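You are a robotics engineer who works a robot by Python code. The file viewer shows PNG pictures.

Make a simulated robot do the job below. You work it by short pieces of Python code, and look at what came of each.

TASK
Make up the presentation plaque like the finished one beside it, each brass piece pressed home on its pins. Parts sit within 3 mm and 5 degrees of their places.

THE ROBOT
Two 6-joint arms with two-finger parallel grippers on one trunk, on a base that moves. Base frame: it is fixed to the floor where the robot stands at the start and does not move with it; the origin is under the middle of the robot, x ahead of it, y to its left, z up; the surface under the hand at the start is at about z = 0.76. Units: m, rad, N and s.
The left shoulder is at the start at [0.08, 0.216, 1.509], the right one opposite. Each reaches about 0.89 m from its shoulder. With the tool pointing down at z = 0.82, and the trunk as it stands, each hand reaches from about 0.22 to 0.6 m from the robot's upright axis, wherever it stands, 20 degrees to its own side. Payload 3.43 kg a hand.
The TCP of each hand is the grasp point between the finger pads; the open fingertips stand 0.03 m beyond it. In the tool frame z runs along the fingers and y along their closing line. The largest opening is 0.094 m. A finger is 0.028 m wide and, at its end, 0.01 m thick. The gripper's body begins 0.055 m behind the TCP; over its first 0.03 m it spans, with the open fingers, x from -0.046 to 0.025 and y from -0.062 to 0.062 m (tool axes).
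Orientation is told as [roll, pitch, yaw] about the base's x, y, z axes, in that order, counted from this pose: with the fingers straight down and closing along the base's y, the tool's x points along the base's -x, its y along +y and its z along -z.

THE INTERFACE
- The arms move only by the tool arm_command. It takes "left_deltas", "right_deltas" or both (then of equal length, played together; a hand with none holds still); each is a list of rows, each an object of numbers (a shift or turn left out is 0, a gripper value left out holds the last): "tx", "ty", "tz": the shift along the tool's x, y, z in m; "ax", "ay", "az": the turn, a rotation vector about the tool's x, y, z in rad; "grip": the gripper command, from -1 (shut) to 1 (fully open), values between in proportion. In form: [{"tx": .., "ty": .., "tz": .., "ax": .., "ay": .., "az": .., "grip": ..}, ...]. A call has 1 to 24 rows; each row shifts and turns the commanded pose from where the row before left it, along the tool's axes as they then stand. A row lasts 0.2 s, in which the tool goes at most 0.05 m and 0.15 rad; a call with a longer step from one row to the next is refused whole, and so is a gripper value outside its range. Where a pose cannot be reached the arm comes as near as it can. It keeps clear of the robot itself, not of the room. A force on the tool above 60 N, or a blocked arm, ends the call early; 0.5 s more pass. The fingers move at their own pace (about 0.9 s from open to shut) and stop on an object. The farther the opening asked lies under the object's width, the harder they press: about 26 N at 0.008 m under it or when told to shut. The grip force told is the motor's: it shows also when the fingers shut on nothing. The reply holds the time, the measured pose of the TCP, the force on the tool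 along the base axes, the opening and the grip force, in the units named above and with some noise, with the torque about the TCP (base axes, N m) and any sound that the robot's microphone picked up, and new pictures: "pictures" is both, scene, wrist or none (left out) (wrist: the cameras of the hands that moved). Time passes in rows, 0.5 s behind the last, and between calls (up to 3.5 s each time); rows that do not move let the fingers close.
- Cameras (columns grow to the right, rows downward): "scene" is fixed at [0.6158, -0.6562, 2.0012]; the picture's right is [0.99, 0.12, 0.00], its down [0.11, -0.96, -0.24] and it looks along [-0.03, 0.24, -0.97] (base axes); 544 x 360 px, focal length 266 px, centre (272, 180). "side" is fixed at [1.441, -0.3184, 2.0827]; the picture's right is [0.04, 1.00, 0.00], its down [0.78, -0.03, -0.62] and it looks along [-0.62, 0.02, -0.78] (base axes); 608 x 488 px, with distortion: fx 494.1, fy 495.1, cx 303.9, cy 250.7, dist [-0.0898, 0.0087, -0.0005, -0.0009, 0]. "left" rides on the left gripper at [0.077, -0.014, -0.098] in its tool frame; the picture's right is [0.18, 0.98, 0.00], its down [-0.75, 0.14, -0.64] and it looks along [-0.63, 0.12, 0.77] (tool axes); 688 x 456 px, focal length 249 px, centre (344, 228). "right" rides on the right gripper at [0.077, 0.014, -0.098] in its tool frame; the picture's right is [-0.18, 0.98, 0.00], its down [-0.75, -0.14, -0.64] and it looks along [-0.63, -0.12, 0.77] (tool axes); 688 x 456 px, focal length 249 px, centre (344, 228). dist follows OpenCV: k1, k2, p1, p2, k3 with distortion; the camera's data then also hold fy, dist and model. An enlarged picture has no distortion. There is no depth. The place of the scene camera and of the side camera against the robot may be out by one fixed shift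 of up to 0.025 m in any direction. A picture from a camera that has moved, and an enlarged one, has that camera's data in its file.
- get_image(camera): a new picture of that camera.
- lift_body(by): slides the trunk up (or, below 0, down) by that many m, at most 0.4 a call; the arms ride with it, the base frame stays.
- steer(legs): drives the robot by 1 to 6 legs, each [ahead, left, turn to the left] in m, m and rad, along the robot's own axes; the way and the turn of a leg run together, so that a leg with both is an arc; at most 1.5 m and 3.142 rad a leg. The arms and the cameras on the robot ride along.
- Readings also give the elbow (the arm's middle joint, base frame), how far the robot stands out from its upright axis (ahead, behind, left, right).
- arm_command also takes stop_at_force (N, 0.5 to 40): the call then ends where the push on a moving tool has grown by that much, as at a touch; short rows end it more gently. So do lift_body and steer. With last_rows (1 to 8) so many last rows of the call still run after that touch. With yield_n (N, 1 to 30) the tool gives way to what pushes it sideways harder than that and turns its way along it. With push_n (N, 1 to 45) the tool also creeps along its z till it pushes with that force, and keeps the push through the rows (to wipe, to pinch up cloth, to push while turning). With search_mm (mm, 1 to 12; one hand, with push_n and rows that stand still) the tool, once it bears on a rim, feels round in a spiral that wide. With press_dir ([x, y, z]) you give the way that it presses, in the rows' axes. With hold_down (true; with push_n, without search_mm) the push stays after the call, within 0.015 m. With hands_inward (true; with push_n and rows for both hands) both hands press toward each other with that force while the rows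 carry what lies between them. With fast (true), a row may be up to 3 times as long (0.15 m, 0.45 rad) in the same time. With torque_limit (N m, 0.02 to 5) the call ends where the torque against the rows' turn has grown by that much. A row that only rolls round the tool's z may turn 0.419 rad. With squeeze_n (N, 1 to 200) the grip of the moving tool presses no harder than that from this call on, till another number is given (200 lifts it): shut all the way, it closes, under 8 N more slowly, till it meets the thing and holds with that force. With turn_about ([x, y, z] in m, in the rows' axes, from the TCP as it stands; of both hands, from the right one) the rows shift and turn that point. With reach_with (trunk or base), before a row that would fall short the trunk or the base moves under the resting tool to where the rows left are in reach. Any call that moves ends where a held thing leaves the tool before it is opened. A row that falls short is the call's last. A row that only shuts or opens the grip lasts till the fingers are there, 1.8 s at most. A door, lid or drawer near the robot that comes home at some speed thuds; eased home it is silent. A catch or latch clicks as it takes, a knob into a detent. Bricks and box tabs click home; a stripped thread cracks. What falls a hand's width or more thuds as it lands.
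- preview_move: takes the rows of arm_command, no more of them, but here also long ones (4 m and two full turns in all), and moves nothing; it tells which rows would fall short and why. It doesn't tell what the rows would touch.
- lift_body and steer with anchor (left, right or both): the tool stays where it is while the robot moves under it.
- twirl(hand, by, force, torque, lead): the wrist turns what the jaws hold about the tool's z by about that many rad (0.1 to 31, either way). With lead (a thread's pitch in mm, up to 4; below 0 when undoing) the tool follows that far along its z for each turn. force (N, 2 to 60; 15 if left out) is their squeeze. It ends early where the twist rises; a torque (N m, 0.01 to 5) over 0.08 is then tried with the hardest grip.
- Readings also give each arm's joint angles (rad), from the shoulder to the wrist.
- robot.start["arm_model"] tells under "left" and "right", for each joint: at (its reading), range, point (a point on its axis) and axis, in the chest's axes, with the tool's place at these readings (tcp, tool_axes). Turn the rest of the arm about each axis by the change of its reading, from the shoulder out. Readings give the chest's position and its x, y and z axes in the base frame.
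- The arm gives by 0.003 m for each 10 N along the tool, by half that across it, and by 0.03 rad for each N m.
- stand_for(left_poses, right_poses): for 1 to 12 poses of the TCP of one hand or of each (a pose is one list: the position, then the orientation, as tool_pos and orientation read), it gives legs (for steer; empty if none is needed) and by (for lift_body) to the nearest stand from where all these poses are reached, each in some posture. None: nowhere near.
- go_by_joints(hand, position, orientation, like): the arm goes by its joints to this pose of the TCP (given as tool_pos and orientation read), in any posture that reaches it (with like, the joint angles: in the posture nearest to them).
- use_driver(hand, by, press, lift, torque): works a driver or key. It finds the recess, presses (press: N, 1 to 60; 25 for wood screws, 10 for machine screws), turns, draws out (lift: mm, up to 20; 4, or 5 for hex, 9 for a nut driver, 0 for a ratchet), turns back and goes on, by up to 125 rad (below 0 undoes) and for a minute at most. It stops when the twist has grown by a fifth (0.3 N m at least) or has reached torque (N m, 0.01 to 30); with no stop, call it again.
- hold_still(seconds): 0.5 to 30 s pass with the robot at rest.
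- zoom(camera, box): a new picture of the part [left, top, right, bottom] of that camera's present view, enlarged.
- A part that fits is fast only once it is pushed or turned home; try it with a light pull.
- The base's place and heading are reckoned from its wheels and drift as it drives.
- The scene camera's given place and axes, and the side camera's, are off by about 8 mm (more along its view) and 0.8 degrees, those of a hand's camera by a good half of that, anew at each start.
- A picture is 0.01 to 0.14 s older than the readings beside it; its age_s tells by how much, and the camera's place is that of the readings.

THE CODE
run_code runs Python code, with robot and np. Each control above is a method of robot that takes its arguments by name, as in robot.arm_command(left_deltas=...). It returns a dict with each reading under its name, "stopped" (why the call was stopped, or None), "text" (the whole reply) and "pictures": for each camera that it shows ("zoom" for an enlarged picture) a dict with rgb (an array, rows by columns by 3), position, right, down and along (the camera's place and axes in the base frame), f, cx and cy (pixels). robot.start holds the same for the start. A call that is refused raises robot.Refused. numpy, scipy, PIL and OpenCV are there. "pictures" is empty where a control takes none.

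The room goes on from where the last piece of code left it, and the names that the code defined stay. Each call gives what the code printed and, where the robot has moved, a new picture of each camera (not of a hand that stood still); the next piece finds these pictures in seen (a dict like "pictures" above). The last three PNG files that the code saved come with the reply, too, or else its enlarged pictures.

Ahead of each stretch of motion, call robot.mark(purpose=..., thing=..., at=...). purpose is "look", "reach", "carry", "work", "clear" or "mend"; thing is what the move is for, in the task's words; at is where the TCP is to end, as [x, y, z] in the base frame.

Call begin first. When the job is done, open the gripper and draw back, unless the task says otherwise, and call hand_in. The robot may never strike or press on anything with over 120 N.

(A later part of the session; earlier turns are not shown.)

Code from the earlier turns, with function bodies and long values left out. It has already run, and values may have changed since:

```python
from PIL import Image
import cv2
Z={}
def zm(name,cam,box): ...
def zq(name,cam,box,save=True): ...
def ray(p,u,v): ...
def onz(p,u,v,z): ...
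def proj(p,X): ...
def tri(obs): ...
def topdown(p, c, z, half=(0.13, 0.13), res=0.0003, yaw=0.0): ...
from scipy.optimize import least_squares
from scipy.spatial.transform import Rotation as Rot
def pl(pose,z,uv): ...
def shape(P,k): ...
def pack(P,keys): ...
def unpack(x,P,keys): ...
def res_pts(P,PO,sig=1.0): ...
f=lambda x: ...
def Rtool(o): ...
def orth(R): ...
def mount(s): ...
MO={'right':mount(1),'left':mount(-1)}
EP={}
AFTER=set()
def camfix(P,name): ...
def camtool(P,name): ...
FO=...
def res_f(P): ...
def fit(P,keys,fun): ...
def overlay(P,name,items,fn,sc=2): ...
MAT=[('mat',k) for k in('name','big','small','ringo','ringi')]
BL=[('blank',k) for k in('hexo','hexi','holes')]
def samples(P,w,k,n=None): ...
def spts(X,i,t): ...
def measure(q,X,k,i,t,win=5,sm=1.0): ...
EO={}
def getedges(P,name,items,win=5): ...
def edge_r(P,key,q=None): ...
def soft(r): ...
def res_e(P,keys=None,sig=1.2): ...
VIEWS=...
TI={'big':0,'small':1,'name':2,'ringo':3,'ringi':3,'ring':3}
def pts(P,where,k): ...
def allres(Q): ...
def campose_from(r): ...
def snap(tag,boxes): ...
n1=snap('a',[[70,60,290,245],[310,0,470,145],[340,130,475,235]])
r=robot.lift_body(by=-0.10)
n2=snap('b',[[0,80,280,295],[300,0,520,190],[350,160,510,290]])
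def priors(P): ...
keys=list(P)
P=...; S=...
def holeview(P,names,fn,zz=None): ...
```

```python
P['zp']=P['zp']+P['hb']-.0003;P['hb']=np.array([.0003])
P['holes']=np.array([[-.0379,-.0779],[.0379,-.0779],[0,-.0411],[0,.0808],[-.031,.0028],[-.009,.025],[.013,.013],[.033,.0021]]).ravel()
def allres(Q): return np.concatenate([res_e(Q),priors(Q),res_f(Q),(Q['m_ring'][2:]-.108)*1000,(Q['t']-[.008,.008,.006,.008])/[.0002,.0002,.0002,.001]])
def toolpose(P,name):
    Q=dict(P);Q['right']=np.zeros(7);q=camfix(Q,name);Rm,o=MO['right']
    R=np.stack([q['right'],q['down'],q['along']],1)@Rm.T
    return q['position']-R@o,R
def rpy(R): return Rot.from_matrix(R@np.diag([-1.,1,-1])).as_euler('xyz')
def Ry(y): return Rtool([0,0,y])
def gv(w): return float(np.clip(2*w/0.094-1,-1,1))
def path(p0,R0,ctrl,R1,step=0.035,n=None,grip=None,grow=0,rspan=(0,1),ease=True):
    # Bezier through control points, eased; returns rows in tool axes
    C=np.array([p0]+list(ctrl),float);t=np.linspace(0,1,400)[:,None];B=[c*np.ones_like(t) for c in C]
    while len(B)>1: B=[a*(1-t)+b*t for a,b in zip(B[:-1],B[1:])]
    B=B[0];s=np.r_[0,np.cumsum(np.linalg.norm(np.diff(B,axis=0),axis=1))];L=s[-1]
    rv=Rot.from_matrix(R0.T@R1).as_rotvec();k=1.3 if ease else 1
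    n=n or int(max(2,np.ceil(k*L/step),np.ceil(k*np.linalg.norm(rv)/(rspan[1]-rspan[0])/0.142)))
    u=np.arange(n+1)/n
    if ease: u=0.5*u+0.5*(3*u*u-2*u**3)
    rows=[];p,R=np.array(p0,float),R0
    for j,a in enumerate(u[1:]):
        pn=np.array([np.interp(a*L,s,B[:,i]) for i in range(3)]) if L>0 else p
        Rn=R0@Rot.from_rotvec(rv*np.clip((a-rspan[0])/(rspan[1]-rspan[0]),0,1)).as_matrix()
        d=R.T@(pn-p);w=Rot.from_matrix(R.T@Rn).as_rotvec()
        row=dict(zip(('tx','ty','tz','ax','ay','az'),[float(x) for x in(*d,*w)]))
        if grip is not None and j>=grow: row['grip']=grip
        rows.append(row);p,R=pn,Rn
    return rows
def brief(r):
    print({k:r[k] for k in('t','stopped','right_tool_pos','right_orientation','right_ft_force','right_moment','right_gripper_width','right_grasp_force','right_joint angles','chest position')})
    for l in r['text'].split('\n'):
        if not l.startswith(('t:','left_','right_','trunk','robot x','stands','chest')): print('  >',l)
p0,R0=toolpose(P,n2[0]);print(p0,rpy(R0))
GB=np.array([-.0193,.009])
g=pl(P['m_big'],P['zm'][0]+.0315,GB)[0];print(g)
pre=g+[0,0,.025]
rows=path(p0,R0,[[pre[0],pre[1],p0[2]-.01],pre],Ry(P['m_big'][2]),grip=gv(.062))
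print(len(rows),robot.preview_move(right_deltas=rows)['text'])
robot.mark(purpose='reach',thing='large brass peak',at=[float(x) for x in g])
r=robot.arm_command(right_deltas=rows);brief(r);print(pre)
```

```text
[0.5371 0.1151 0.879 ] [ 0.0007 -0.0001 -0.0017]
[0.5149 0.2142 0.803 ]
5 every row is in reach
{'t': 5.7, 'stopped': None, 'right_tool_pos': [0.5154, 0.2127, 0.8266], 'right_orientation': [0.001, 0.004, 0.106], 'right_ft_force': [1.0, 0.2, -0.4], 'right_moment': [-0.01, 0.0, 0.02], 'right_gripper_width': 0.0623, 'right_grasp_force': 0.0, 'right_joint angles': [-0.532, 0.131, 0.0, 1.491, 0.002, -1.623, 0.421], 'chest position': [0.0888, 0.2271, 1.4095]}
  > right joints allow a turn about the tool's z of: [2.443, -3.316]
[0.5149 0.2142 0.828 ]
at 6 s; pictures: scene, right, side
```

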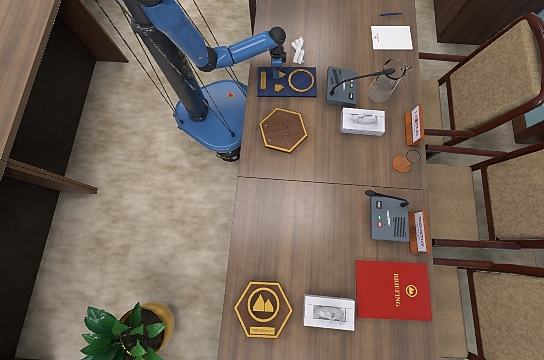

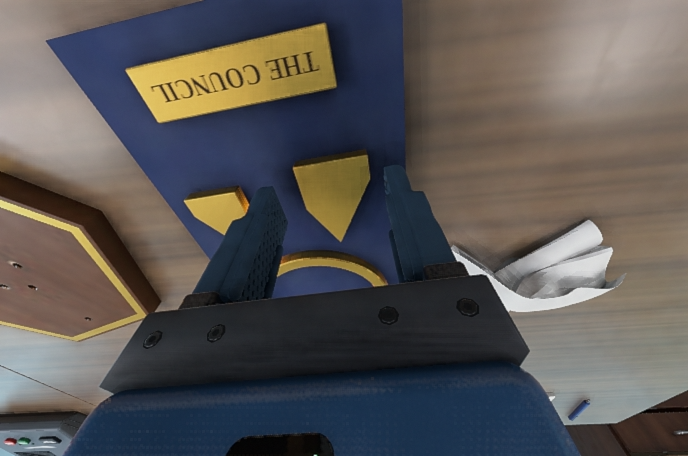

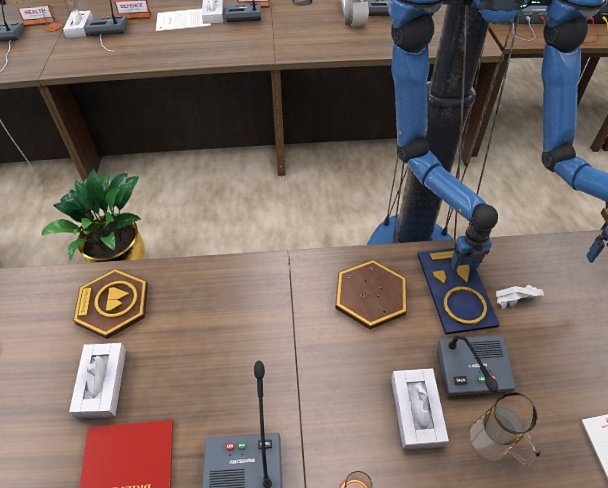

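```python
n3=snap('c',[[0,165,200,345],[115,10,350,135],[175,130,400,290]])
for n,b in(('r_c_f1',[215,170,330,246]),('r_c_f2',[330,150,445,226])):
    zq(n,'right',b);EP[n]='e_c';AFTER.add(n)
def locate(P,names,e,extra=(),wins=((20,6),(10,3),(5,1.2),(4,1.2))):
    for win,sg in wins:
        for n in names: getedges(P,n,VIEWS[n],win)
        ks=[k for k in EO if k[0] in names]
        P,S=fit(P,[e,*extra],lambda Q:np.concatenate([res_e(Q,ks,sg)*(1 if win<=5 else 3),Q[e]/[.001,.001,.001,.002,.002,.002]]))
    print(e,P[e],' | '.join('%s %s %d %.2f %.2f'%(k[0],k[2],len(EO[k]),np.median(edge_r(P,k)),edge_r(P,k).std()) for k in ks))
    return P
for n in n3: VIEWS[n]=BL if n.endswith('0') else MAT
P=locate(P,n3,'e_c')
for n,(sx,sy) in(('r_c_f1',(1,-1)),('r_c_f1',(-1,-1)),('r_c_f2',(1,1)),('r_c_f2',(-1,1))):
    hw,xc,zt,gg=P['fing'];print(n,proj(camtool(P,n),[xc+sx*hw,sy*(.0623/2+gg),zt]))
p0,R0=toolpose(P,n3[0]);print(p0,rpy(R0))
```

```text
e_c [ 0.0007 -0.0001 -0.0007 -0.0009 -0.0002 -0.0018] r_c_0 hexo 41 0.03 0.18 | r_c_0 hexi 41 0.07 0.20 | r_c_1 name 27 -0.02 0.82 | r_c_2 big 45 -0.41 0.36 | r_c_2 small 26 -0.31 0.42 | r_c_2 ringo 19 -0.11 0.50 | r_c_2 ringi 21 -0.40 0.31
r_c_f1 [[346.7744  96.8257]]
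r_c_f1 [[439.1364 319.9966]]
r_c_f2 [[321.6914 106.3018]]
r_c_f2 [[342.5792 352.1775]]
[0.5155 0.2134 0.8257] [-0.0008  0.0044  0.1099]
at 6 s; pictures: r_c_f1.png, r_c_f2.png
```

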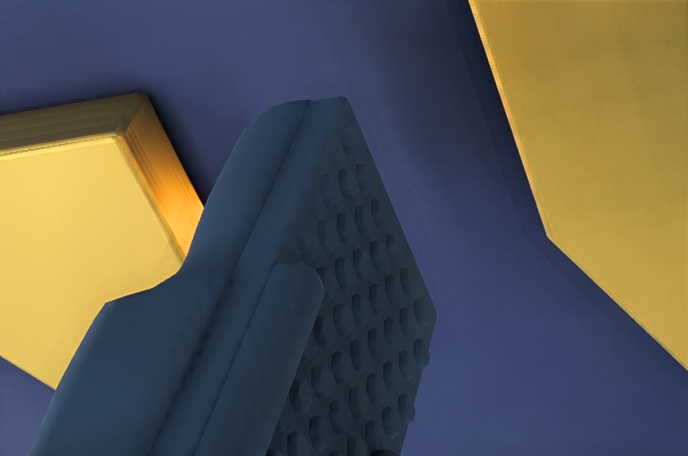

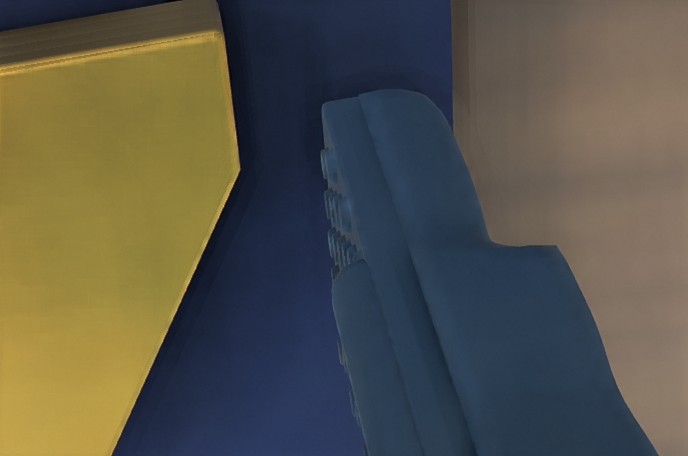

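```python
FO+= [('r_c_f1',(346,96),(1,-1),.0622),('r_c_f1',(437.5,318),(-1,-1),.0622),('r_c_f2',(321,102),(1,1),.0622)]
FL=[('r_f1',(136,301),0,-1,.0939),('r_c_f1',(106,303),0,-1,.0622),('r_f2',(449,241),0,1,.0939),('r_c_f2',(556,245),0,1,.0622),
    ('r_f1',(364,97),1,-1,.0939),('r_c_f1',(310,99),1,-1,.0622),('r_f2',(209,95),1,1,.0939),('r_c_f2',(359,94),1,1,.0622)]
P['fl']=np.array([.014,.018,.01,.014,.004,.03])
def res_fl(P):
    L=P['fl'].reshape(-1,3)
    return np.concatenate([(proj(camtool(P,n),[L[i,0],s*(w/2+L[i,1]),L[i,2]])[0]-uv)/1.0 for n,uv,i,s,w in FL])
FIXED=('holes','hb')
def refit(P):
    keys=[k for k in P if k not in FIXED and not k.startswith('h_')]
    return fit(P,keys,lambda Q:np.concatenate([allres(Q),res_fl(Q)]))
P,S=refit(P)
print(res_fl(P),res_f(P))
for k in('right','blank','zp','zm','t','hexR','big','small','name','ring','m_big','m_small','m_name','m_ring','fing','fl','drift','e_c'): print(k,P[k],S[k])
p0,R0=toolpose(P,n3[0]);print(p0,rpy(R0), 'tip above mat',p0[2]-P['fing'][2]-P['zm'][0])
```

```text
[-0.4402 -0.2718  0.1837 -0.2318 -0.6626  0.0417  0.6216  0.4562 -0.3364
 -1.0065  0.4419  0.6345  0.1604 -0.5323  0.0381  0.8354] [-1.0582  0.0459  0.7509 -0.0565  0.0258  0.5469 -0.1121 -3.1681  0.1632
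 -0.4249 -0.0501  0.915   0.4312 -1.0542 -0.6322  0.78   -0.0882  0.2862
  0.7365  0.8444  0.05    1.1538 -0.2651 -0.0717 -0.3437  0.7659]
right [ 0.0065 -0.0035  0.0013  0.0047  0.0055  0.0011  0.0009] [0.0002 0.0006 0.0009 0.0012 0.0012 0.0005 0.0015]
blank [ 0.5844 -0.0912  0.3763] [0.0011 0.001  0.0017]
zp [0.7774] [0.0013]
zm [0.7724] [0.0013]
t [0.0084 0.0084 0.0064 0.0079] [0.0001 0.0001 0.0001 0.0001]
hexR [0.1209 0.1117] [0.0003 0.0003]
big [-0.0422 -0.0062  0.0034  0.0093 -0.0143  0.06    0.0256] [0.0002 0.0002 0.0001 0.0003 0.0002 0.0003 0.0003]
small [ 0.0049 -0.0062  0.0415  0.0224  0.0197  0.0421  0.0075] [0.0001 0.0002 0.0002 0.0003 0.0002 0.0002 0.0003]
name [-0.0783  0.0996  0.0256] [0.0003 0.0003 0.0001]
ring [0.0196 0.0658 0.0559] [0.0001 0.0002 0.0002]
m_big [0.508  0.194  0.1069] [0.001  0.0008 0.0035]
m_small [0.5221 0.1545 0.1079] [0.001  0.0008 0.0042]
m_name [0.5318 0.1779 0.1063] [0.001  0.0008 0.0021]
m_ring [0.6279 0.1881 0.108 ] [0.0012 0.0008 0.001 ]
fing [ 0.0138 -0.      0.0297  0.0004] [0.0001 0.0004 0.0008 0.0002]
fl [0.014  0.0142 0.0009 0.0141 0.0038 0.0297] [0.0005 0.0002 0.0009 0.0005 0.0002 0.0009]
drift [-0.0003  0.0008  0.0058] [0.001  0.001  0.0019]
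e_c [ 0.0006 -0.0001 -0.0003 -0.0007 -0.0002 -0.0011] [0.0006 0.0006 0.0006 0.0011 0.0012 0.0012]
[0.5156 0.2133 0.8261] [-0.0006  0.0043  0.1113] tip above mat 0.02395826434135473
at 6 s; pictures: none, as the robot has not moved
```

```python
g=pl(P['m_big'],P['zm'][0]+.0297+.0012,GB)[0]
Rg=Rtool([rpy(R0)[0]/2,rpy(R0)[1]/2,P['m_big'][2]])
rows=path(p0,R0,[g],Rg,n=3)
r=robot.arm_command(right_deltas=rows,stop_at_force=5);brief(r)
if not r['stopped']:
    r=robot.arm_command(right_deltas=[{'grip':-1}]);brief(r)
n4=snap('d',[[0,165,200,345],[90,0,350,150],[230,140,410,270]])
```

```text
{'t': 7.1, 'stopped': None, 'right_tool_pos': [0.5163, 0.2144, 0.8055], 'right_orientation': [0.002, -0.005, 0.099], 'right_ft_force': [-0.3, 0.2, 0.1], 'right_moment': [0.02, -0.03, -0.01], 'right_gripper_width': 0.0623, 'right_grasp_force': 0.2, 'right_joint angles': [-0.538, 0.134, 0.0, 1.415, 0.0, -1.545, 0.435], 'chest position': [0.0886, 0.2273, 1.4095]}
  > right joints allow a turn about the tool's z of: [2.443, -3.316]
{'t': 9.2, 'stopped': None, 'right_tool_pos': [0.5162, 0.2154, 0.8059], 'right_orientation': [-0.001, -0.001, 0.098], 'right_ft_force': [0.2, -0.6, -0.6], 'right_moment': [-0.01, 0.05, -0.01], 'right_gripper_width': 0.0453, 'right_grasp_force': 25.9, 'right_joint angles': [-0.539, 0.136, 0.0, 1.412, 0.0, -1.545, 0.435], 'chest position': [0.0888, 0.2273, 1.4095]}
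  > right joints allow a turn about the tool's z of: [2.443, -3.316]
at 9 s; pictures: scene, right, side, 051_zoom.png, 052_zoom.png, 053_zoom.png
```

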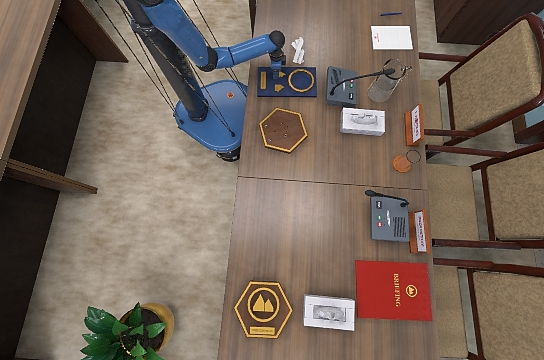

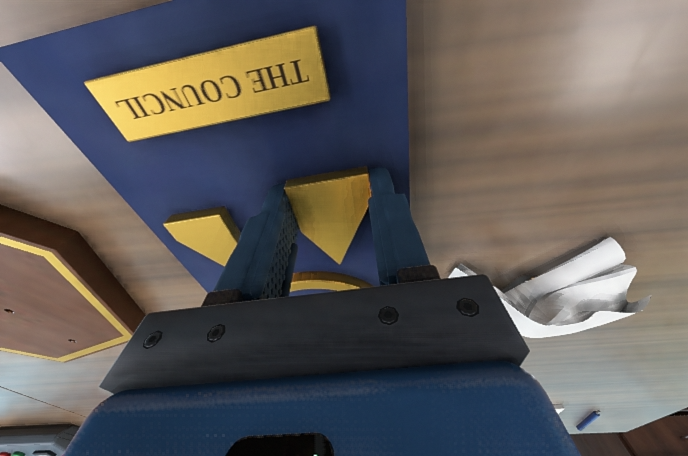

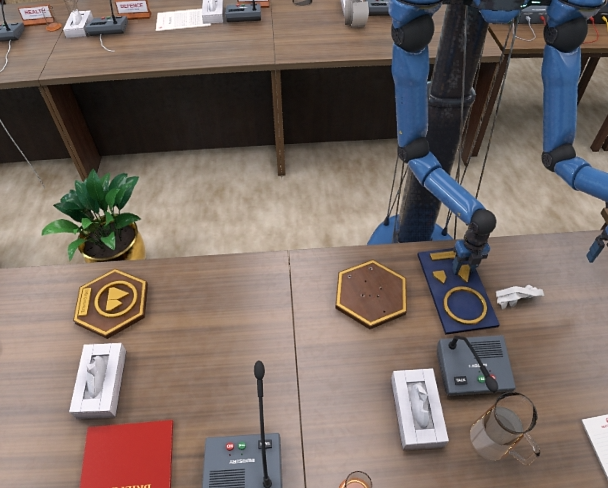

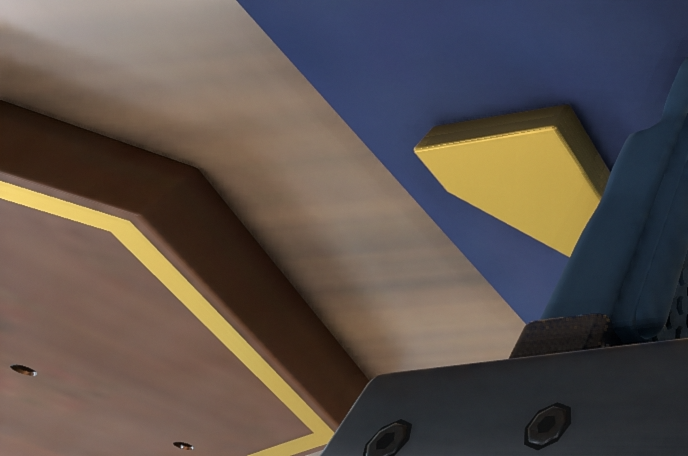

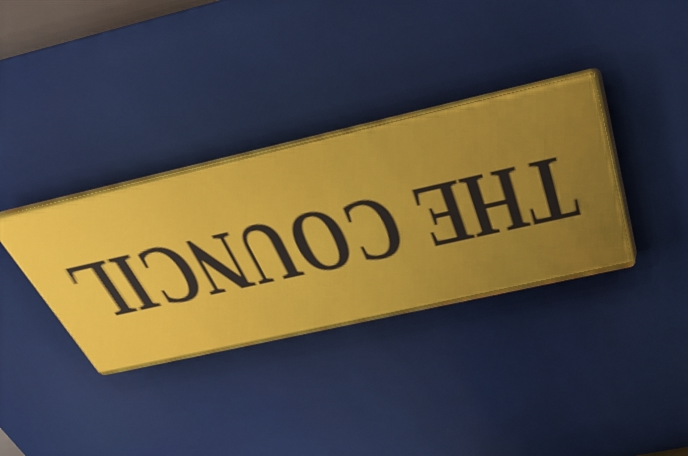

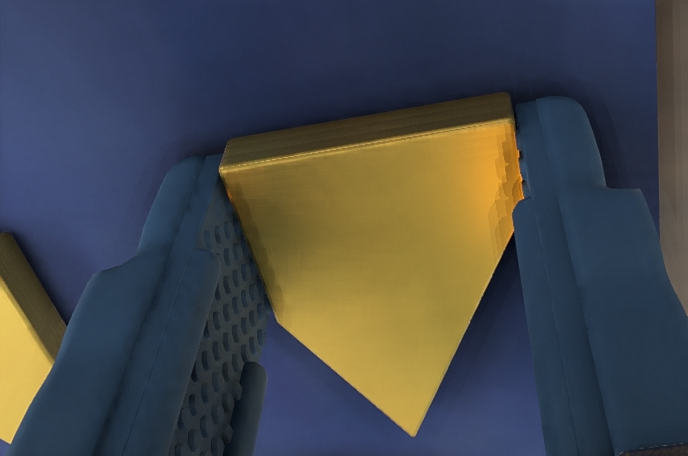

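```python
VIEWS[n4[0]]=BL+[('mat','small')];VIEWS[n4[1]]=[('mat','name')];VIEWS[n4[2]]=[('mat','small'),('mat','big')]
P=locate(P,n4,'e_d')
p0,R0=toolpose(P,n4[0]);print(p0,rpy(R0), 'tip above mat',p0[2]-P['fing'][2]-P['zm'][0],g)
def inhand(P,name,k,T0,wins=(8,4,3),sig=(.002,.002,.002,.02,.02,.02),ks=None):
    # T0: (pos,R) of the piece frame in the tool; returns the refined one
    q=camtool(P,name);ks=ks or [k];x=np.zeros(6)
    L={a:pl([0,0,0],P['t'][TI[a]],shape(P,a)) for a in ks};c=L[ks[0]].mean(0)
    def T(x):
        R=Rot.from_rotvec(x[3:]).as_matrix()@T0[1];return T0[0]+T0[1]@c+x[:3]-R@c,R
    def X(x,a): p,R=T(x);return L[a]@R.T+p
    for win in wins:
        M={a:measure(q,X(x,a),a,*samples(P,None,a,16),win) for a in ks}
        def rr(x): return np.concatenate([((proj(q,spts(X(x,a),m[:,0].astype(int),m[:,1]))-m[:,2:4])*m[:,4:6]).sum(1) for a,m in M.items()])
        s_=0.7 if win<5 else 3
        x=least_squares(lambda x:np.r_[soft(rr(x)/s_)*.6,x/np.array(sig)],x,x_scale=.001).x
    print('inhand',k,x,len(rr(x)),np.median(rr(x)).round(2),rr(x).std().round(2))
    im=q['rgb'].copy()
    for a in ks: cv2.polylines(im,[(proj(q,X(x,a))*16).astype(np.int32)],True,(0,255,0),1,cv2.LINE_AA,4)
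    Image.fromarray(im).save('ih.png')
    return T(x)
def Rz(a): return Rot.from_rotvec([0,0,a]).as_matrix()
def matT(P,k): m=P['m_'+k];return np.array([m[0],m[1],P['zm'][0]]),Rz(m[2])
def rel(A,B): return A[1].T@(B[0]-A[0]),A[1].T@B[1]
Tg=rel((p0,R0),matT(P,'big'));print(Tg)
Th=inhand(P,n4[2],'big',Tg);print(Th)
```

```text
e_d [ 0.0015 -0.0008 -0.0006  0.     -0.0007 -0.    ] r_d_0 hexo 16 -0.05 0.16 | r_d_0 hexi 18 0.09 0.19 | r_d_0 small 34 -0.25 1.11 | r_d_1 name 31 -0.06 0.71 | r_d_2 small 6 -0.08 0.27 | r_d_2 big 20 1.02 1.69
[0.5148 0.2153 0.8038] [ 0.0021 -0.0029  0.1021] tip above mat 0.0016408595921678648 [0.5149 0.2141 0.8033]
(array([ 0.009 , -0.0206,  0.0313]), array([[-1.    ,  0.0048, -0.0029],
       [ 0.0048,  1.    ,  0.0021],
       [ 0.0029,  0.002 , -1.    ]]))
inhand big [ 0.0006  0.0012 -0.001   0.0033  0.0002  0.0046] 47 -0.03 0.09
(array([ 0.0097, -0.0194,  0.0302]), array([[-1.    ,  0.0002, -0.0031],
       [ 0.0002,  1.    ,  0.0053],
       [ 0.0031,  0.0053, -1.    ]]))
at 9 s; pictures: ih.png
```

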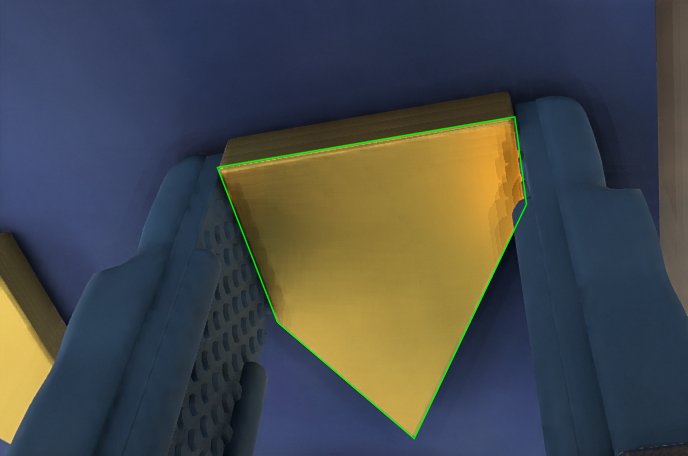

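```python
Th0=Th;Tg0=(np.array([.0090,-.0194,.0313]),Rtool([0,0,0]).T@np.eye(3))
def plaqueT(P,h=0): b=P['blank'];return np.array([b[0],b[1],P['zp'][0]+h]),Rz(b[2])
def toolfor(Tw,Th): R=Tw[1]@Th[1].T;return Tw[0]-R@Th[0],R
pt,Rt=toolfor(plaqueT(P,.018),Tg0);print(pt,rpy(Rt))
up=np.array([0,0,1.])
rows=path(p0,R0,[p0+up*.016],R0,n=3,ease=False)
p1=p0+up*.016
rows+=path(p1,R0,[p1+up*.04,pt+up*.04,pt],Rt,step=.04)
print(len(rows),robot.preview_move(right_deltas=rows)['text'])
robot.mark(purpose='carry',thing='large brass peak',at=[float(x) for x in pt-up*.018])
r=robot.arm_command(right_deltas=rows);brief(r)
```

```text
[ 0.5856 -0.0698  0.8267] [0.     0.     0.3763]
14 every row is in reach
{'t': 12.6, 'stopped': None, 'right_tool_pos': [0.5834, -0.0688, 0.8297], 'right_orientation': [0.0, 0.003, 0.376], 'right_ft_force': [0.4, -0.5, -1.9], 'right_moment': [0.0, -0.02, -0.01], 'right_gripper_width': 0.0453, 'right_grasp_force': 26.2, 'right_joint angles': [0.183, 0.19, 0.0, 1.419, -0.002, -1.611, -0.564], 'chest position': [0.0906, 0.2278, 1.4101]}
  > right joints allow a turn about the tool's z of: [3.491, -2.443]
at 13 s; pictures: scene, right, side
```

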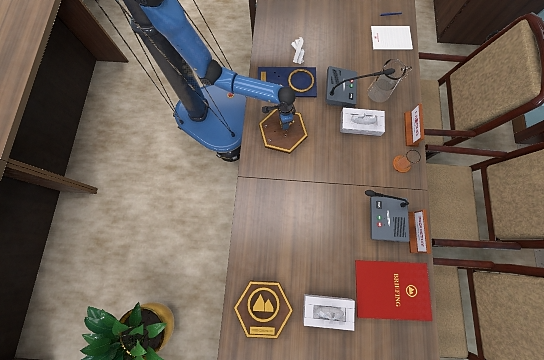

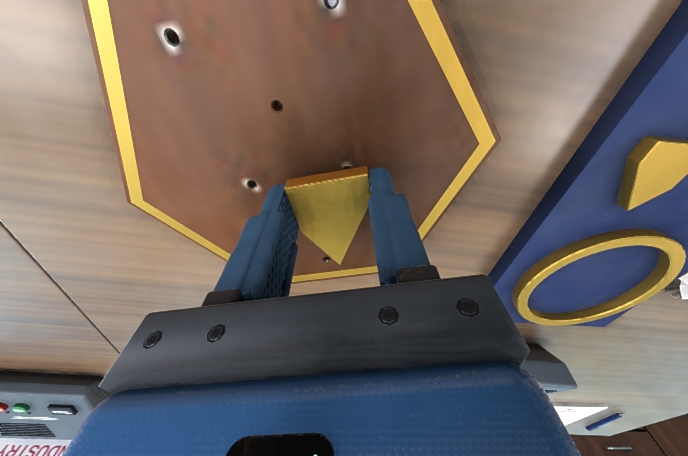

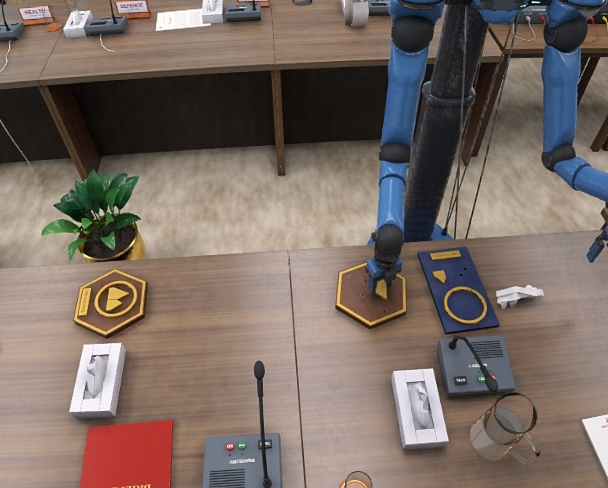

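```python
n5=snap('e',[[70,0,330,280],[330,0,520,290],[230,140,410,270],[500,120,688,335]])
for n in n5[:2]: VIEWS[n]=BL
VIEWS[n5[2]]=[];VIEWS[n5[3]]=[('mat','small'),('mat','ringo'),('mat','ringi')]
EO.pop((n4[2],'mat','big'),None);VIEWS[n4[2]]=[('mat','small')]
P=locate(P,n5[:2],'e_e')
p0,R0=toolpose(P,n5[0]);print(p0,rpy(R0))
for n in n5[3:]:
    getedges(P,n,VIEWS[n],10)
    for k in EO:
        if k[0]==n: print(k,len(EO[k]),np.median(edge_r(P,k)),edge_r(P,k).std())
Th=inhand(P,n5[2],'big',Th0,wins=(4,3));print(Th)
zq('sd_m3','side',[410,240,500,295],False);zq('sc_m3','scene',[242,52,333,112],False)
ims=[]
for n in('sd_m3','sc_m3'):
    m=P['m_big'];im=topdown(camfix(P,n),pl(m,0,[-.02,.014])[0],P['zm'][0],half=(.03,.03),res=.0001,yaw=m[2]).copy()
    im=np.clip(im.astype(float)*2,0,255).astype(np.uint8)
    for h in shape(P,'holes')[4:6]:
        c=(np.array([h[0]+.02,-(h[1]-.014)])/.0001+299.5)*16;cv2.circle(im,tuple(c.astype(int)),34*16,(0,255,0),1,cv2.LINE_AA,4)
    ims.append(im)
Image.fromarray(np.hstack(ims)).save('a.png')
zq('sd_p','side',[335,250,425,330])
```

```text
e_e [-0.      0.0001  0.0007 -0.0001  0.      0.0015] r_e_0 hexo 25 0.02 0.10 | r_e_0 hexi 31 0.00 0.09 | r_e_1 hexo 32 0.00 0.09 | r_e_1 hexi 34 -0.03 0.09
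[ 0.5843 -0.0687  0.8287] [0.0011 0.0032 0.3799]
('r_e_3', 'mat', 'small') 33 -0.6668073699552994 0.7216159993606162
('r_e_3', 'mat', 'ringo') 65 -0.35255520236485627 1.863321284386572
('r_e_3', 'mat', 'ringi') 72 -0.29168124505857584 0.7485162972670834
inhand big [-0.0002 -0.      0.0002  0.0018 -0.0006  0.0004] 46 0.0 0.1
(array([ 0.0095, -0.0194,  0.0304]), array([[-1.    , -0.0002, -0.0025],
       [-0.0002,  1.    ,  0.0071],
       [ 0.0025,  0.0071, -1.    ]]))
at 13 s; pictures: ih.png, a.png, sd_p.png
```

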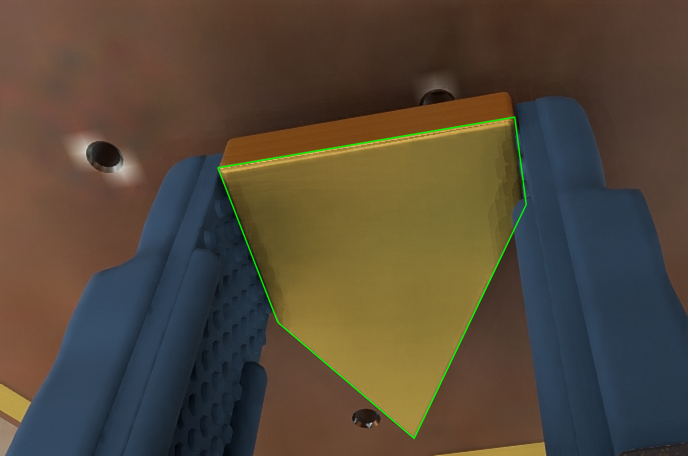

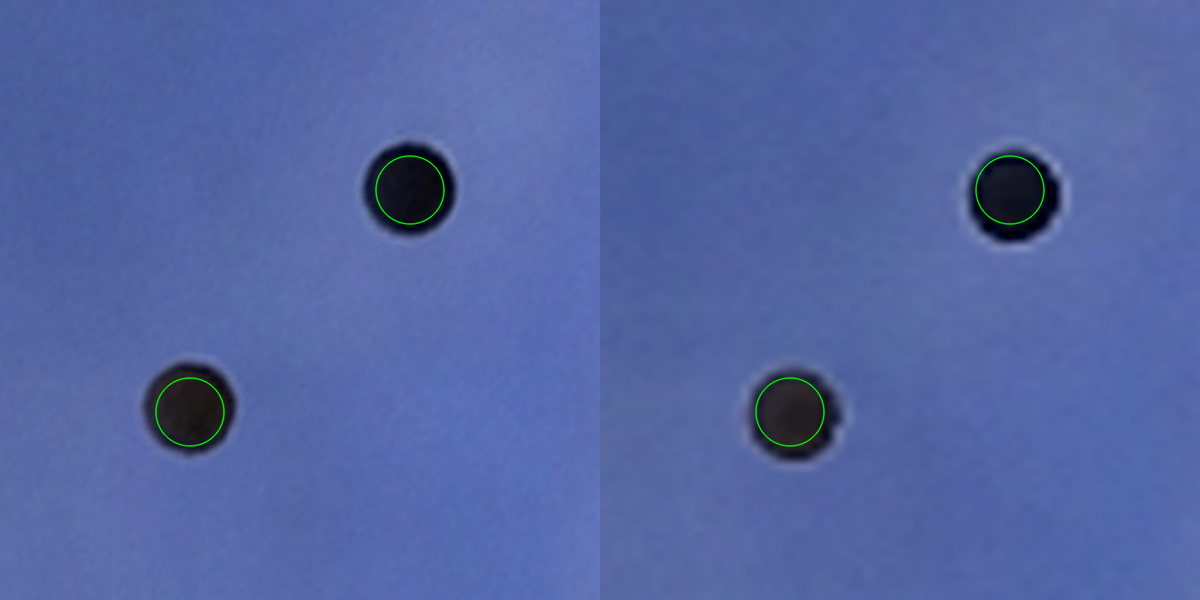

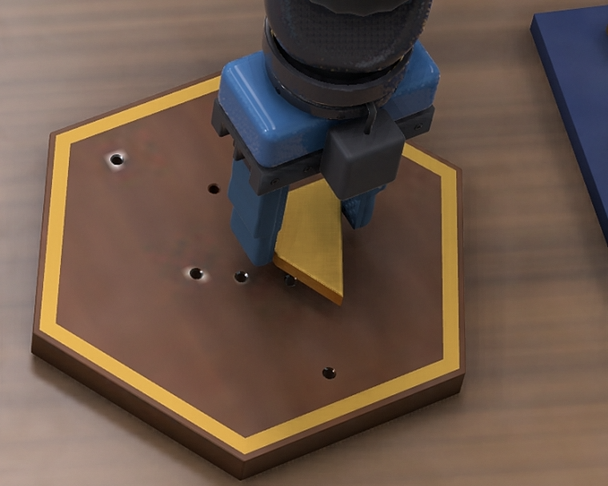

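```python
P,S=refit(P)
for k in('right','blank','zp','zm','t','big','small','name','ring','m_small','m_name','m_ring','e_d','e_e'): print(k,P[k])
pd,Rd=toolpose(P,n4[0]);print('at grasp',rel((pd,Rd),matT(P,'big'))[0])
Th=inhand(P,n5[2],'big',Th0,wins=(4,3));print(Th[0])
p0,R0=toolpose(P,n5[0]);print(p0,rpy(R0))
Tu=(np.array([.0092,-.0194,.031]),Rtool([0,0,0]).T@Rot.from_rotvec([-.002,.001,0]).as_matrix())
print(Tu[1],Th[1])
pt,Rt=toolfor(plaqueT(P,0),Tu);print(pt,rpy(Rt))
```

```text
right [ 0.0065 -0.0035  0.0014  0.0049  0.0054  0.0011  0.0005]
blank [ 0.5844 -0.0912  0.3763]
zp [0.7773]
zm [0.7723]
t [0.0084 0.0084 0.0064 0.0079]
big [-0.0423 -0.0062  0.0034  0.0093 -0.0144  0.06    0.0256]
small [ 0.0048 -0.0062  0.0416  0.0224  0.0197  0.0422  0.0075]
name [-0.0784  0.0996  0.0258]
ring [0.0196 0.0658 0.0559]
m_small [0.5221 0.1545 0.1085]
m_name [0.5318 0.1779 0.1058]
m_ring [0.6279 0.1882 0.108 ]
e_d [ 0.0011 -0.0005 -0.0008 -0.0012 -0.0003  0.0003]
e_e [-0.0004  0.0001  0.0007 -0.0003  0.0005  0.0021]
at grasp [ 0.0088 -0.0206  0.0312]
inhand big [-0.0002 -0.      0.0003  0.0019 -0.0004  0.0004] 46 0.0 0.1
[ 0.0095 -0.0194  0.0305]
[ 0.5843 -0.0688  0.8287] [0.0011 0.0036 0.3811]
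[[-1.     0.    -0.001]
 [-0.     1.     0.002]
 [ 0.001  0.002 -1.   ]] [[-1.     -0.0002 -0.0027]
 [-0.0002  1.      0.0072]
 [ 0.0027  0.0072 -1.    ]]
[ 0.5858 -0.0699  0.8084] [ 0.002  -0.001   0.3763]
at 13 s; pictures: ih.png
```

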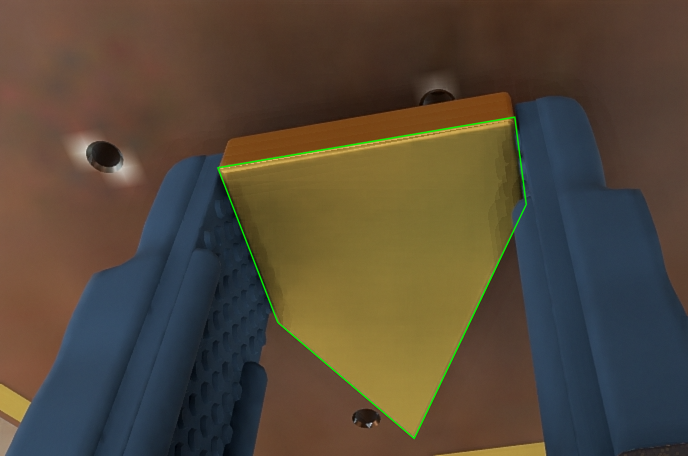

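```python
rows=path(p0,R0,[pt+up*.015,pt+up*.010],Rt,n=2)
r=robot.arm_command(right_deltas=rows,stop_at_force=4);brief(r)
def look(tag,boxes,views,show=True):
    global P
    ns=snap(tag,boxes)
    for n,v in zip(ns,views): VIEWS[n]=v
    P=locate(P,[n for n in ns if VIEWS[n]],'e_'+tag)
    p,R=toolpose(P,ns[0]);print('tool',p,rpy(R))
    return ns,p,R
def inplaque(p,R,Th,k):
    # pins of piece k against their holes, in mm: u, v, height of the underside
    idx={'name':[0,1],'ring':[2,3],'big':[4,5],'small':[6,7]}[k]
    L=pl([0,0,0],0,shape(P,'holes')[idx]);Wd=(L@Th[1].T+Th[0])@R.T+p
    o,Rp=plaqueT(P);d=((Wd-o)@Rp-L)*1000
    print('pins u,v,h (mm)',np.round(np.stack([-d[:,1],d[:,0],d[:,2]],1),2).tolist())
ns,p0,R0=look('f',[[50,0,330,300],[330,0,540,300],[230,140,410,270]],[BL,BL,[]])
inplaque(p0,R0,Tu,'big')
Th=inhand(P,ns[2],'big',Th0,wins=(4,3));print(Th[0])
```

```text
{'t': 13.4, 'stopped': None, 'right_tool_pos': [0.5852, -0.0702, 0.819], 'right_orientation': [-0.001, -0.006, 0.366], 'right_ft_force': [1.2, 0.1, -1.8], 'right_moment': [0.02, -0.02, 0.05], 'right_gripper_width': 0.0453, 'right_grasp_force': 25.9, 'right_joint angles': [0.187, 0.192, 0.0, 1.386, 0.002, -1.573, -0.559], 'chest position': [0.0905, 0.2277, 1.4101]}
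  > right joints allow a turn about the tool's z of: [3.491, -2.443]
e_f [ 0.0008 -0.0006  0.0002 -0.0006 -0.001   0.0005] r_f_0 hexo 35 0.01 0.05 | r_f_0 hexi 42 0.00 0.06 | r_f_1 hexo 30 0.01 0.10 | r_f_1 hexi 33 -0.01 0.06
tool [ 0.5856 -0.0697  0.8186] [-0.0006 -0.0038  0.3714]
pins u,v,h (mm) [[-0.19, -0.0, 10.2], [-0.08, -0.11, 10.32]]
inhand big [-0.0002 -0.      0.0003  0.0024 -0.0006  0.0008] 46 -0.0 0.1
[ 0.0095 -0.0194  0.0304]
at 13 s; pictures: scene, right, side, ih.png
```

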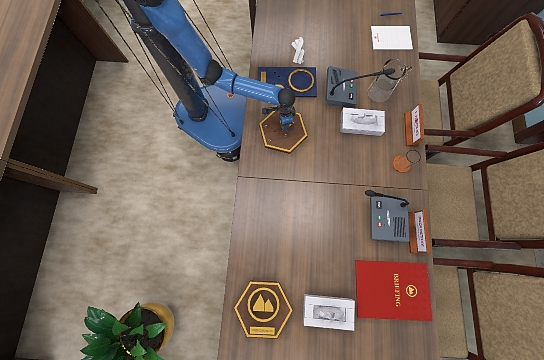

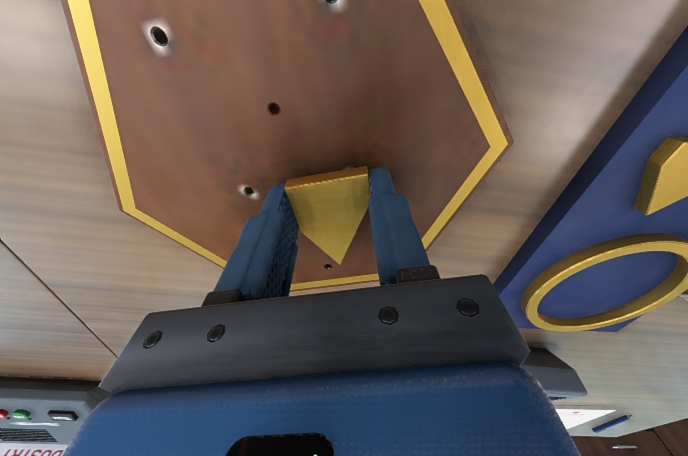

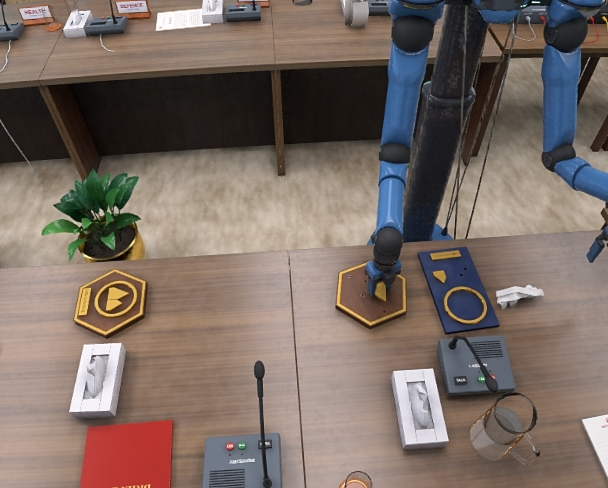

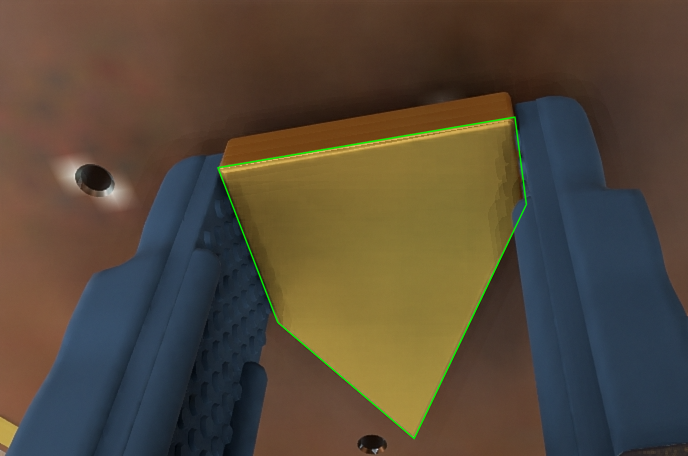

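```python
rows=path(p0,R0,[p0+[0.0001,-0.0001,-.0115]],R0,n=4,ease=False)
r=robot.arm_command(right_deltas=rows,stop_at_force=8);brief(r)
ns,p0,R0=look('g',[[30,0,330,320],[330,0,560,320],[230,140,410,270]],[BL,BL,[]])
inplaque(p0,R0,Tu,'big')
Th=inhand(P,ns[2],'big',Th0,wins=(6,3));print(Th[0])
```

```text
{'t': 14.7, 'stopped': "stopped in row 4 (right hand): the force on the tool changed by as much as was asked; the commanded pose now lies on the row's line, as far along as the tool got", 'right_tool_pos': [0.5854, -0.0706, 0.8152], 'right_orientation': [-0.002, -0.002, 0.367], 'right_ft_force': [0.3, -1.0, -2.1], 'right_moment': [0.0, 0.07, 0.01], 'right_gripper_width': 0.0453, 'right_grasp_force': 26.4, 'right_joint angles': [0.187, 0.197, 0.0, 1.367, 0.002, -1.559, -0.56], 'chest position': [0.0904, 0.2276, 1.41]}
  > right joints allow a turn about the tool's z of: [3.491, -2.443]
  > stopped in row 4 (right hand): the force on the tool changed by as much as was asked; the commanded pose now lies on the row's line, as far along as the tool got
e_g [ 0.0001 -0.0001  0.0002  0.     -0.0001  0.0016] r_g_0 hexo 34 0.00 0.09 | r_g_0 hexi 50 0.01 0.09 | r_g_1 hexo 20 -0.01 0.13 | r_g_1 hexi 33 -0.03 0.10
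tool [ 0.5865 -0.0699  0.814 ] [-0.001  -0.0032  0.3747]
pins u,v,h (mm) [[0.37, 0.68, 5.54], [0.41, 0.64, 5.66]]
inhand big [-0.0002 -0.      0.0003  0.0027 -0.0007  0.0008] 46 -0.0 0.09
[ 0.0095 -0.0194  0.0304]
at 15 s; pictures: scene, right, side, ih.png
```

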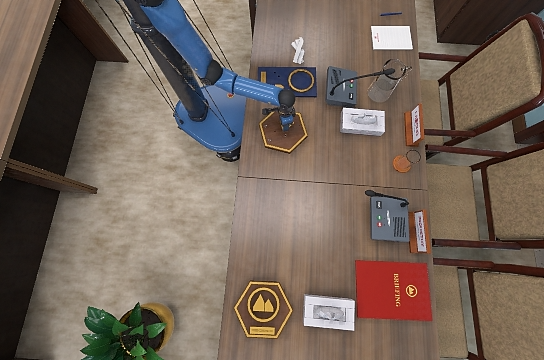

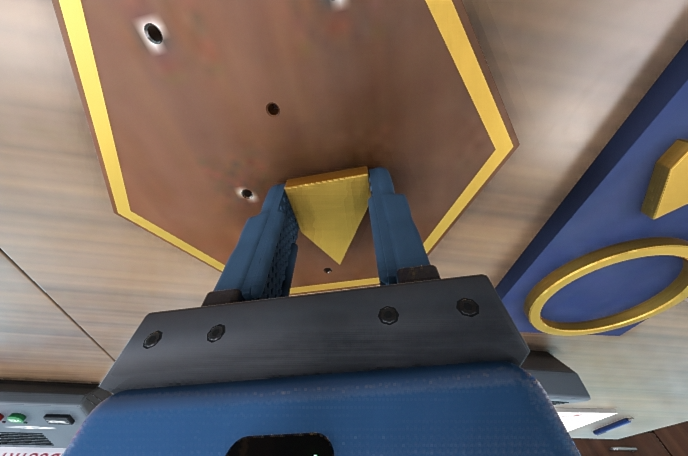

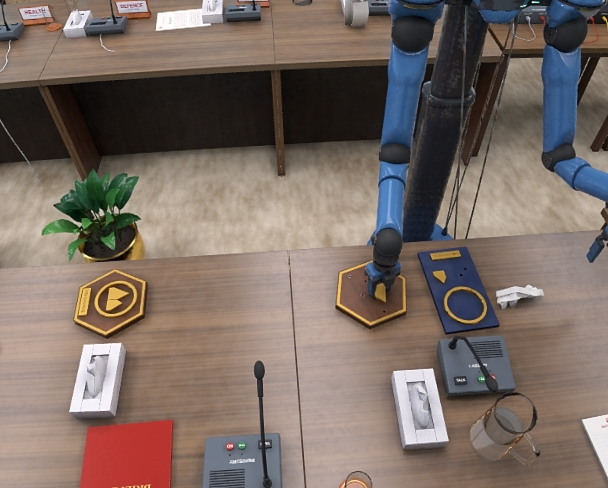

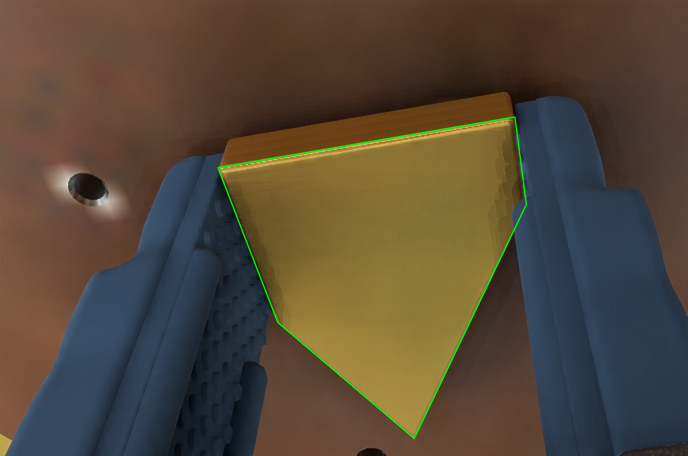

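```python
robot.mark(purpose='work',thing='large brass peak',at=[float(x) for x in pt])
r=robot.arm_command(right_deltas=[{'tz':0.0}]*8,push_n=22);brief(r)
ns,p0,R0=look('h',[[30,0,330,320],[330,0,560,320],[230,140,410,270]],[BL,BL,[]])
Th=inhand(P,ns[2],'big',Th0,wins=(10,5,3));print(Th[0])
inplaque(p0,R0,Tu,'big');inplaque(p0,R0,Th,'big')
```

```text
{'t': 16.5, 'stopped': None, 'right_tool_pos': [0.586, -0.0695, 0.8107], 'right_orientation': [-0.004, -0.006, 0.365], 'right_ft_force': [-4.1, -0.2, 19.9], 'right_moment': [0.03, 0.25, 0.01], 'right_gripper_width': 0.0453, 'right_grasp_force': 26.3, 'right_joint angles': [0.187, 0.206, 0.0, 1.333, 0.0, -1.534, -0.559], 'chest position': [0.0861, 0.2275, 1.4085]}
  > right joints allow a turn about the tool's z of: [3.491, -2.443]
  > heard: snap
e_h [ 0.0004 -0.0004  0.0005  0.0003 -0.001   0.0018] r_h_0 hexo 41 -0.02 1.10 | r_h_0 hexi 48 0.08 0.11 | r_h_1 hexo 30 0.18 1.18 | r_h_1 hexi 33 0.06 0.10
tool [ 0.5865 -0.0699  0.8092] [-0.0032 -0.005   0.3727]
inhand big [-0.0002  0.      0.0002  0.001  -0.0007 -0.0002] 46 -0.0 0.1
[ 0.0095 -0.0193  0.0304]
pins u,v,h (mm) [[0.4, 0.73, 0.72], [0.48, 0.65, 0.92]]
pins u,v,h (mm) [[0.35, 0.42, 1.21], [0.42, 0.35, 1.48]]
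at 17 s; pictures: scene, right, side, ih.png
```

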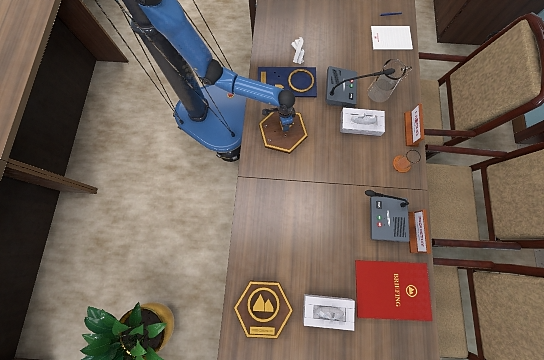

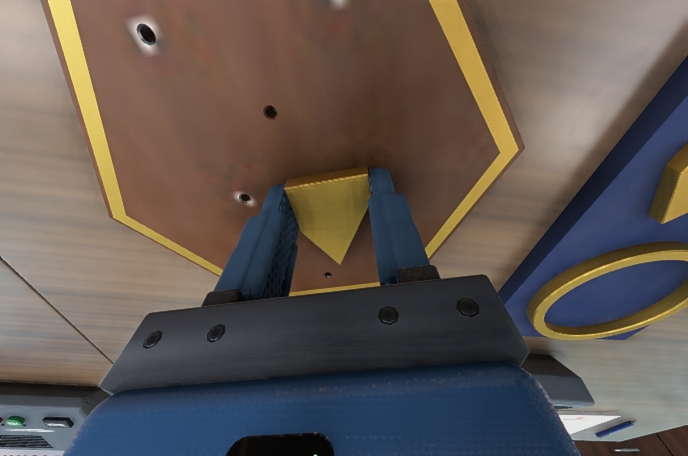

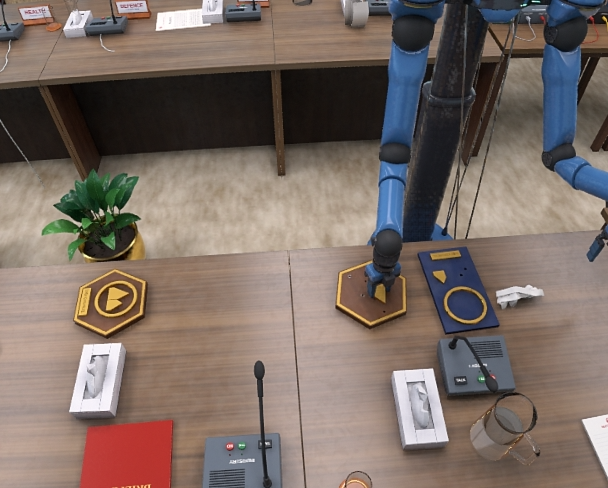

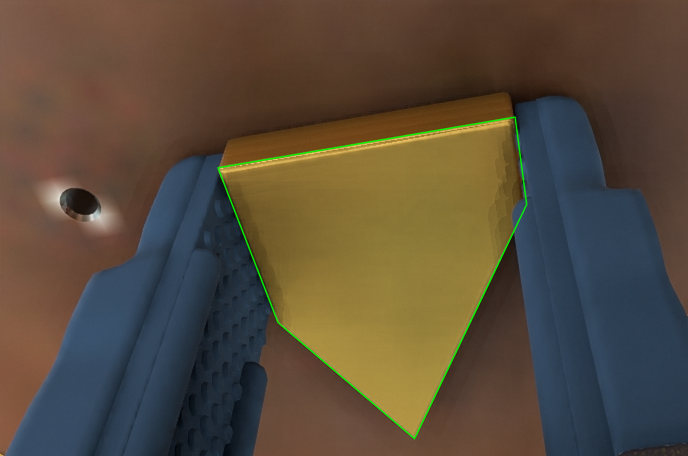

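```python
cnt=[0]
def fixedviews():
    cnt[0]+=1;out=[]
    for n,cam,b in(('sd_v%d'%cnt[0],'side',[328,252,418,334]),('sc_v%d'%cnt[0],'scene',[238,100,329,160])):
        zq(n,cam,b,False);out.append(n)
    return out
def seat(P,handnames,k,fixed=None,T0=None,ks=None,wins=(6,4,3)):
    # free pose of piece k against the plaque's border, from all cameras
    fixed=fixedviews() if fixed is None else fixed;ks=ks or (['ringo','ringi'] if k=='ring' else [k])
    Q=dict(P);names=list(handnames)+fixed;w='w'
    o,Rp=T0 or plaqueT(P);Q[w]=np.r_[o,Rot.from_matrix(Rp).as_rotvec()];w0=Q[w].copy()
    es=[]
    for n in fixed: EP[n]='x_'+n;Q['x_'+n]=np.zeros(6);es.append('x_'+n)
    es.append(EP[handnames[0]]);e0={e:Q[e].copy() for e in es};keep=dict(EO)
    for win in wins:
        for n in names: getedges(Q,n,BL+[(w,a) for a in ks],win)
        kk=[a for a in EO if a[0] in names and (a[1] in(w,'blank'))]
        Q,S=fit(Q,[w]+es,lambda Q:np.concatenate([res_e(Q,kk,.7),(Q[w]-w0)/[.01,.01,.01,.03,.03,.03]]+[(Q[e]-e0[e])/[.001,.001,.001,.001,.001,.001] for e in es]))
    print(' | '.join('%s %s %d %.2f %.2f'%(a[0],a[2],len(EO[a]),np.median(edge_r(Q,a)),edge_r(Q,a).std()) for a in kk if a[1]==w))
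    T=(Q[w][:3],Rot.from_rotvec(Q[w][3:]).as_matrix())
    inplaque(np.zeros(3),np.eye(3),T,k);print('tilt/yaw deg',np.degrees(Rot.from_matrix(plaqueT(P)[1].T@T[1]).as_rotvec()).round(2),'shift of fixed cams',[(Q[e]*1000).round(1) for e in es[:2]])
    overlay(Q,fixed[0],[(w,a) for a in ks],'sd.png',2)
    EO.clear();EO.update(keep)
    return T
T=seat(P,ns,'big')
```

```text
r_h_0 big 24 -0.08 0.13 | r_h_1 big 22 -0.05 0.13 | r_h_2 big 26 -0.02 0.32 | sd_v1 big 30 0.02 1.16 | sc_v1 big 8 0.20 0.19
pins u,v,h (mm) [[0.65, 0.75, 0.63], [0.6, 0.79, 0.93]]
tilt/yaw deg [-0.09 -0.67  0.13] shift of fixed cams [array([ 0.7, -0. ,  0.5,  0.4, -0. ,  0.8]), array([ 0.2,  0. , -0.2, -0. , -0.3,  0.5])]
at 17 s; pictures: sd.png
```

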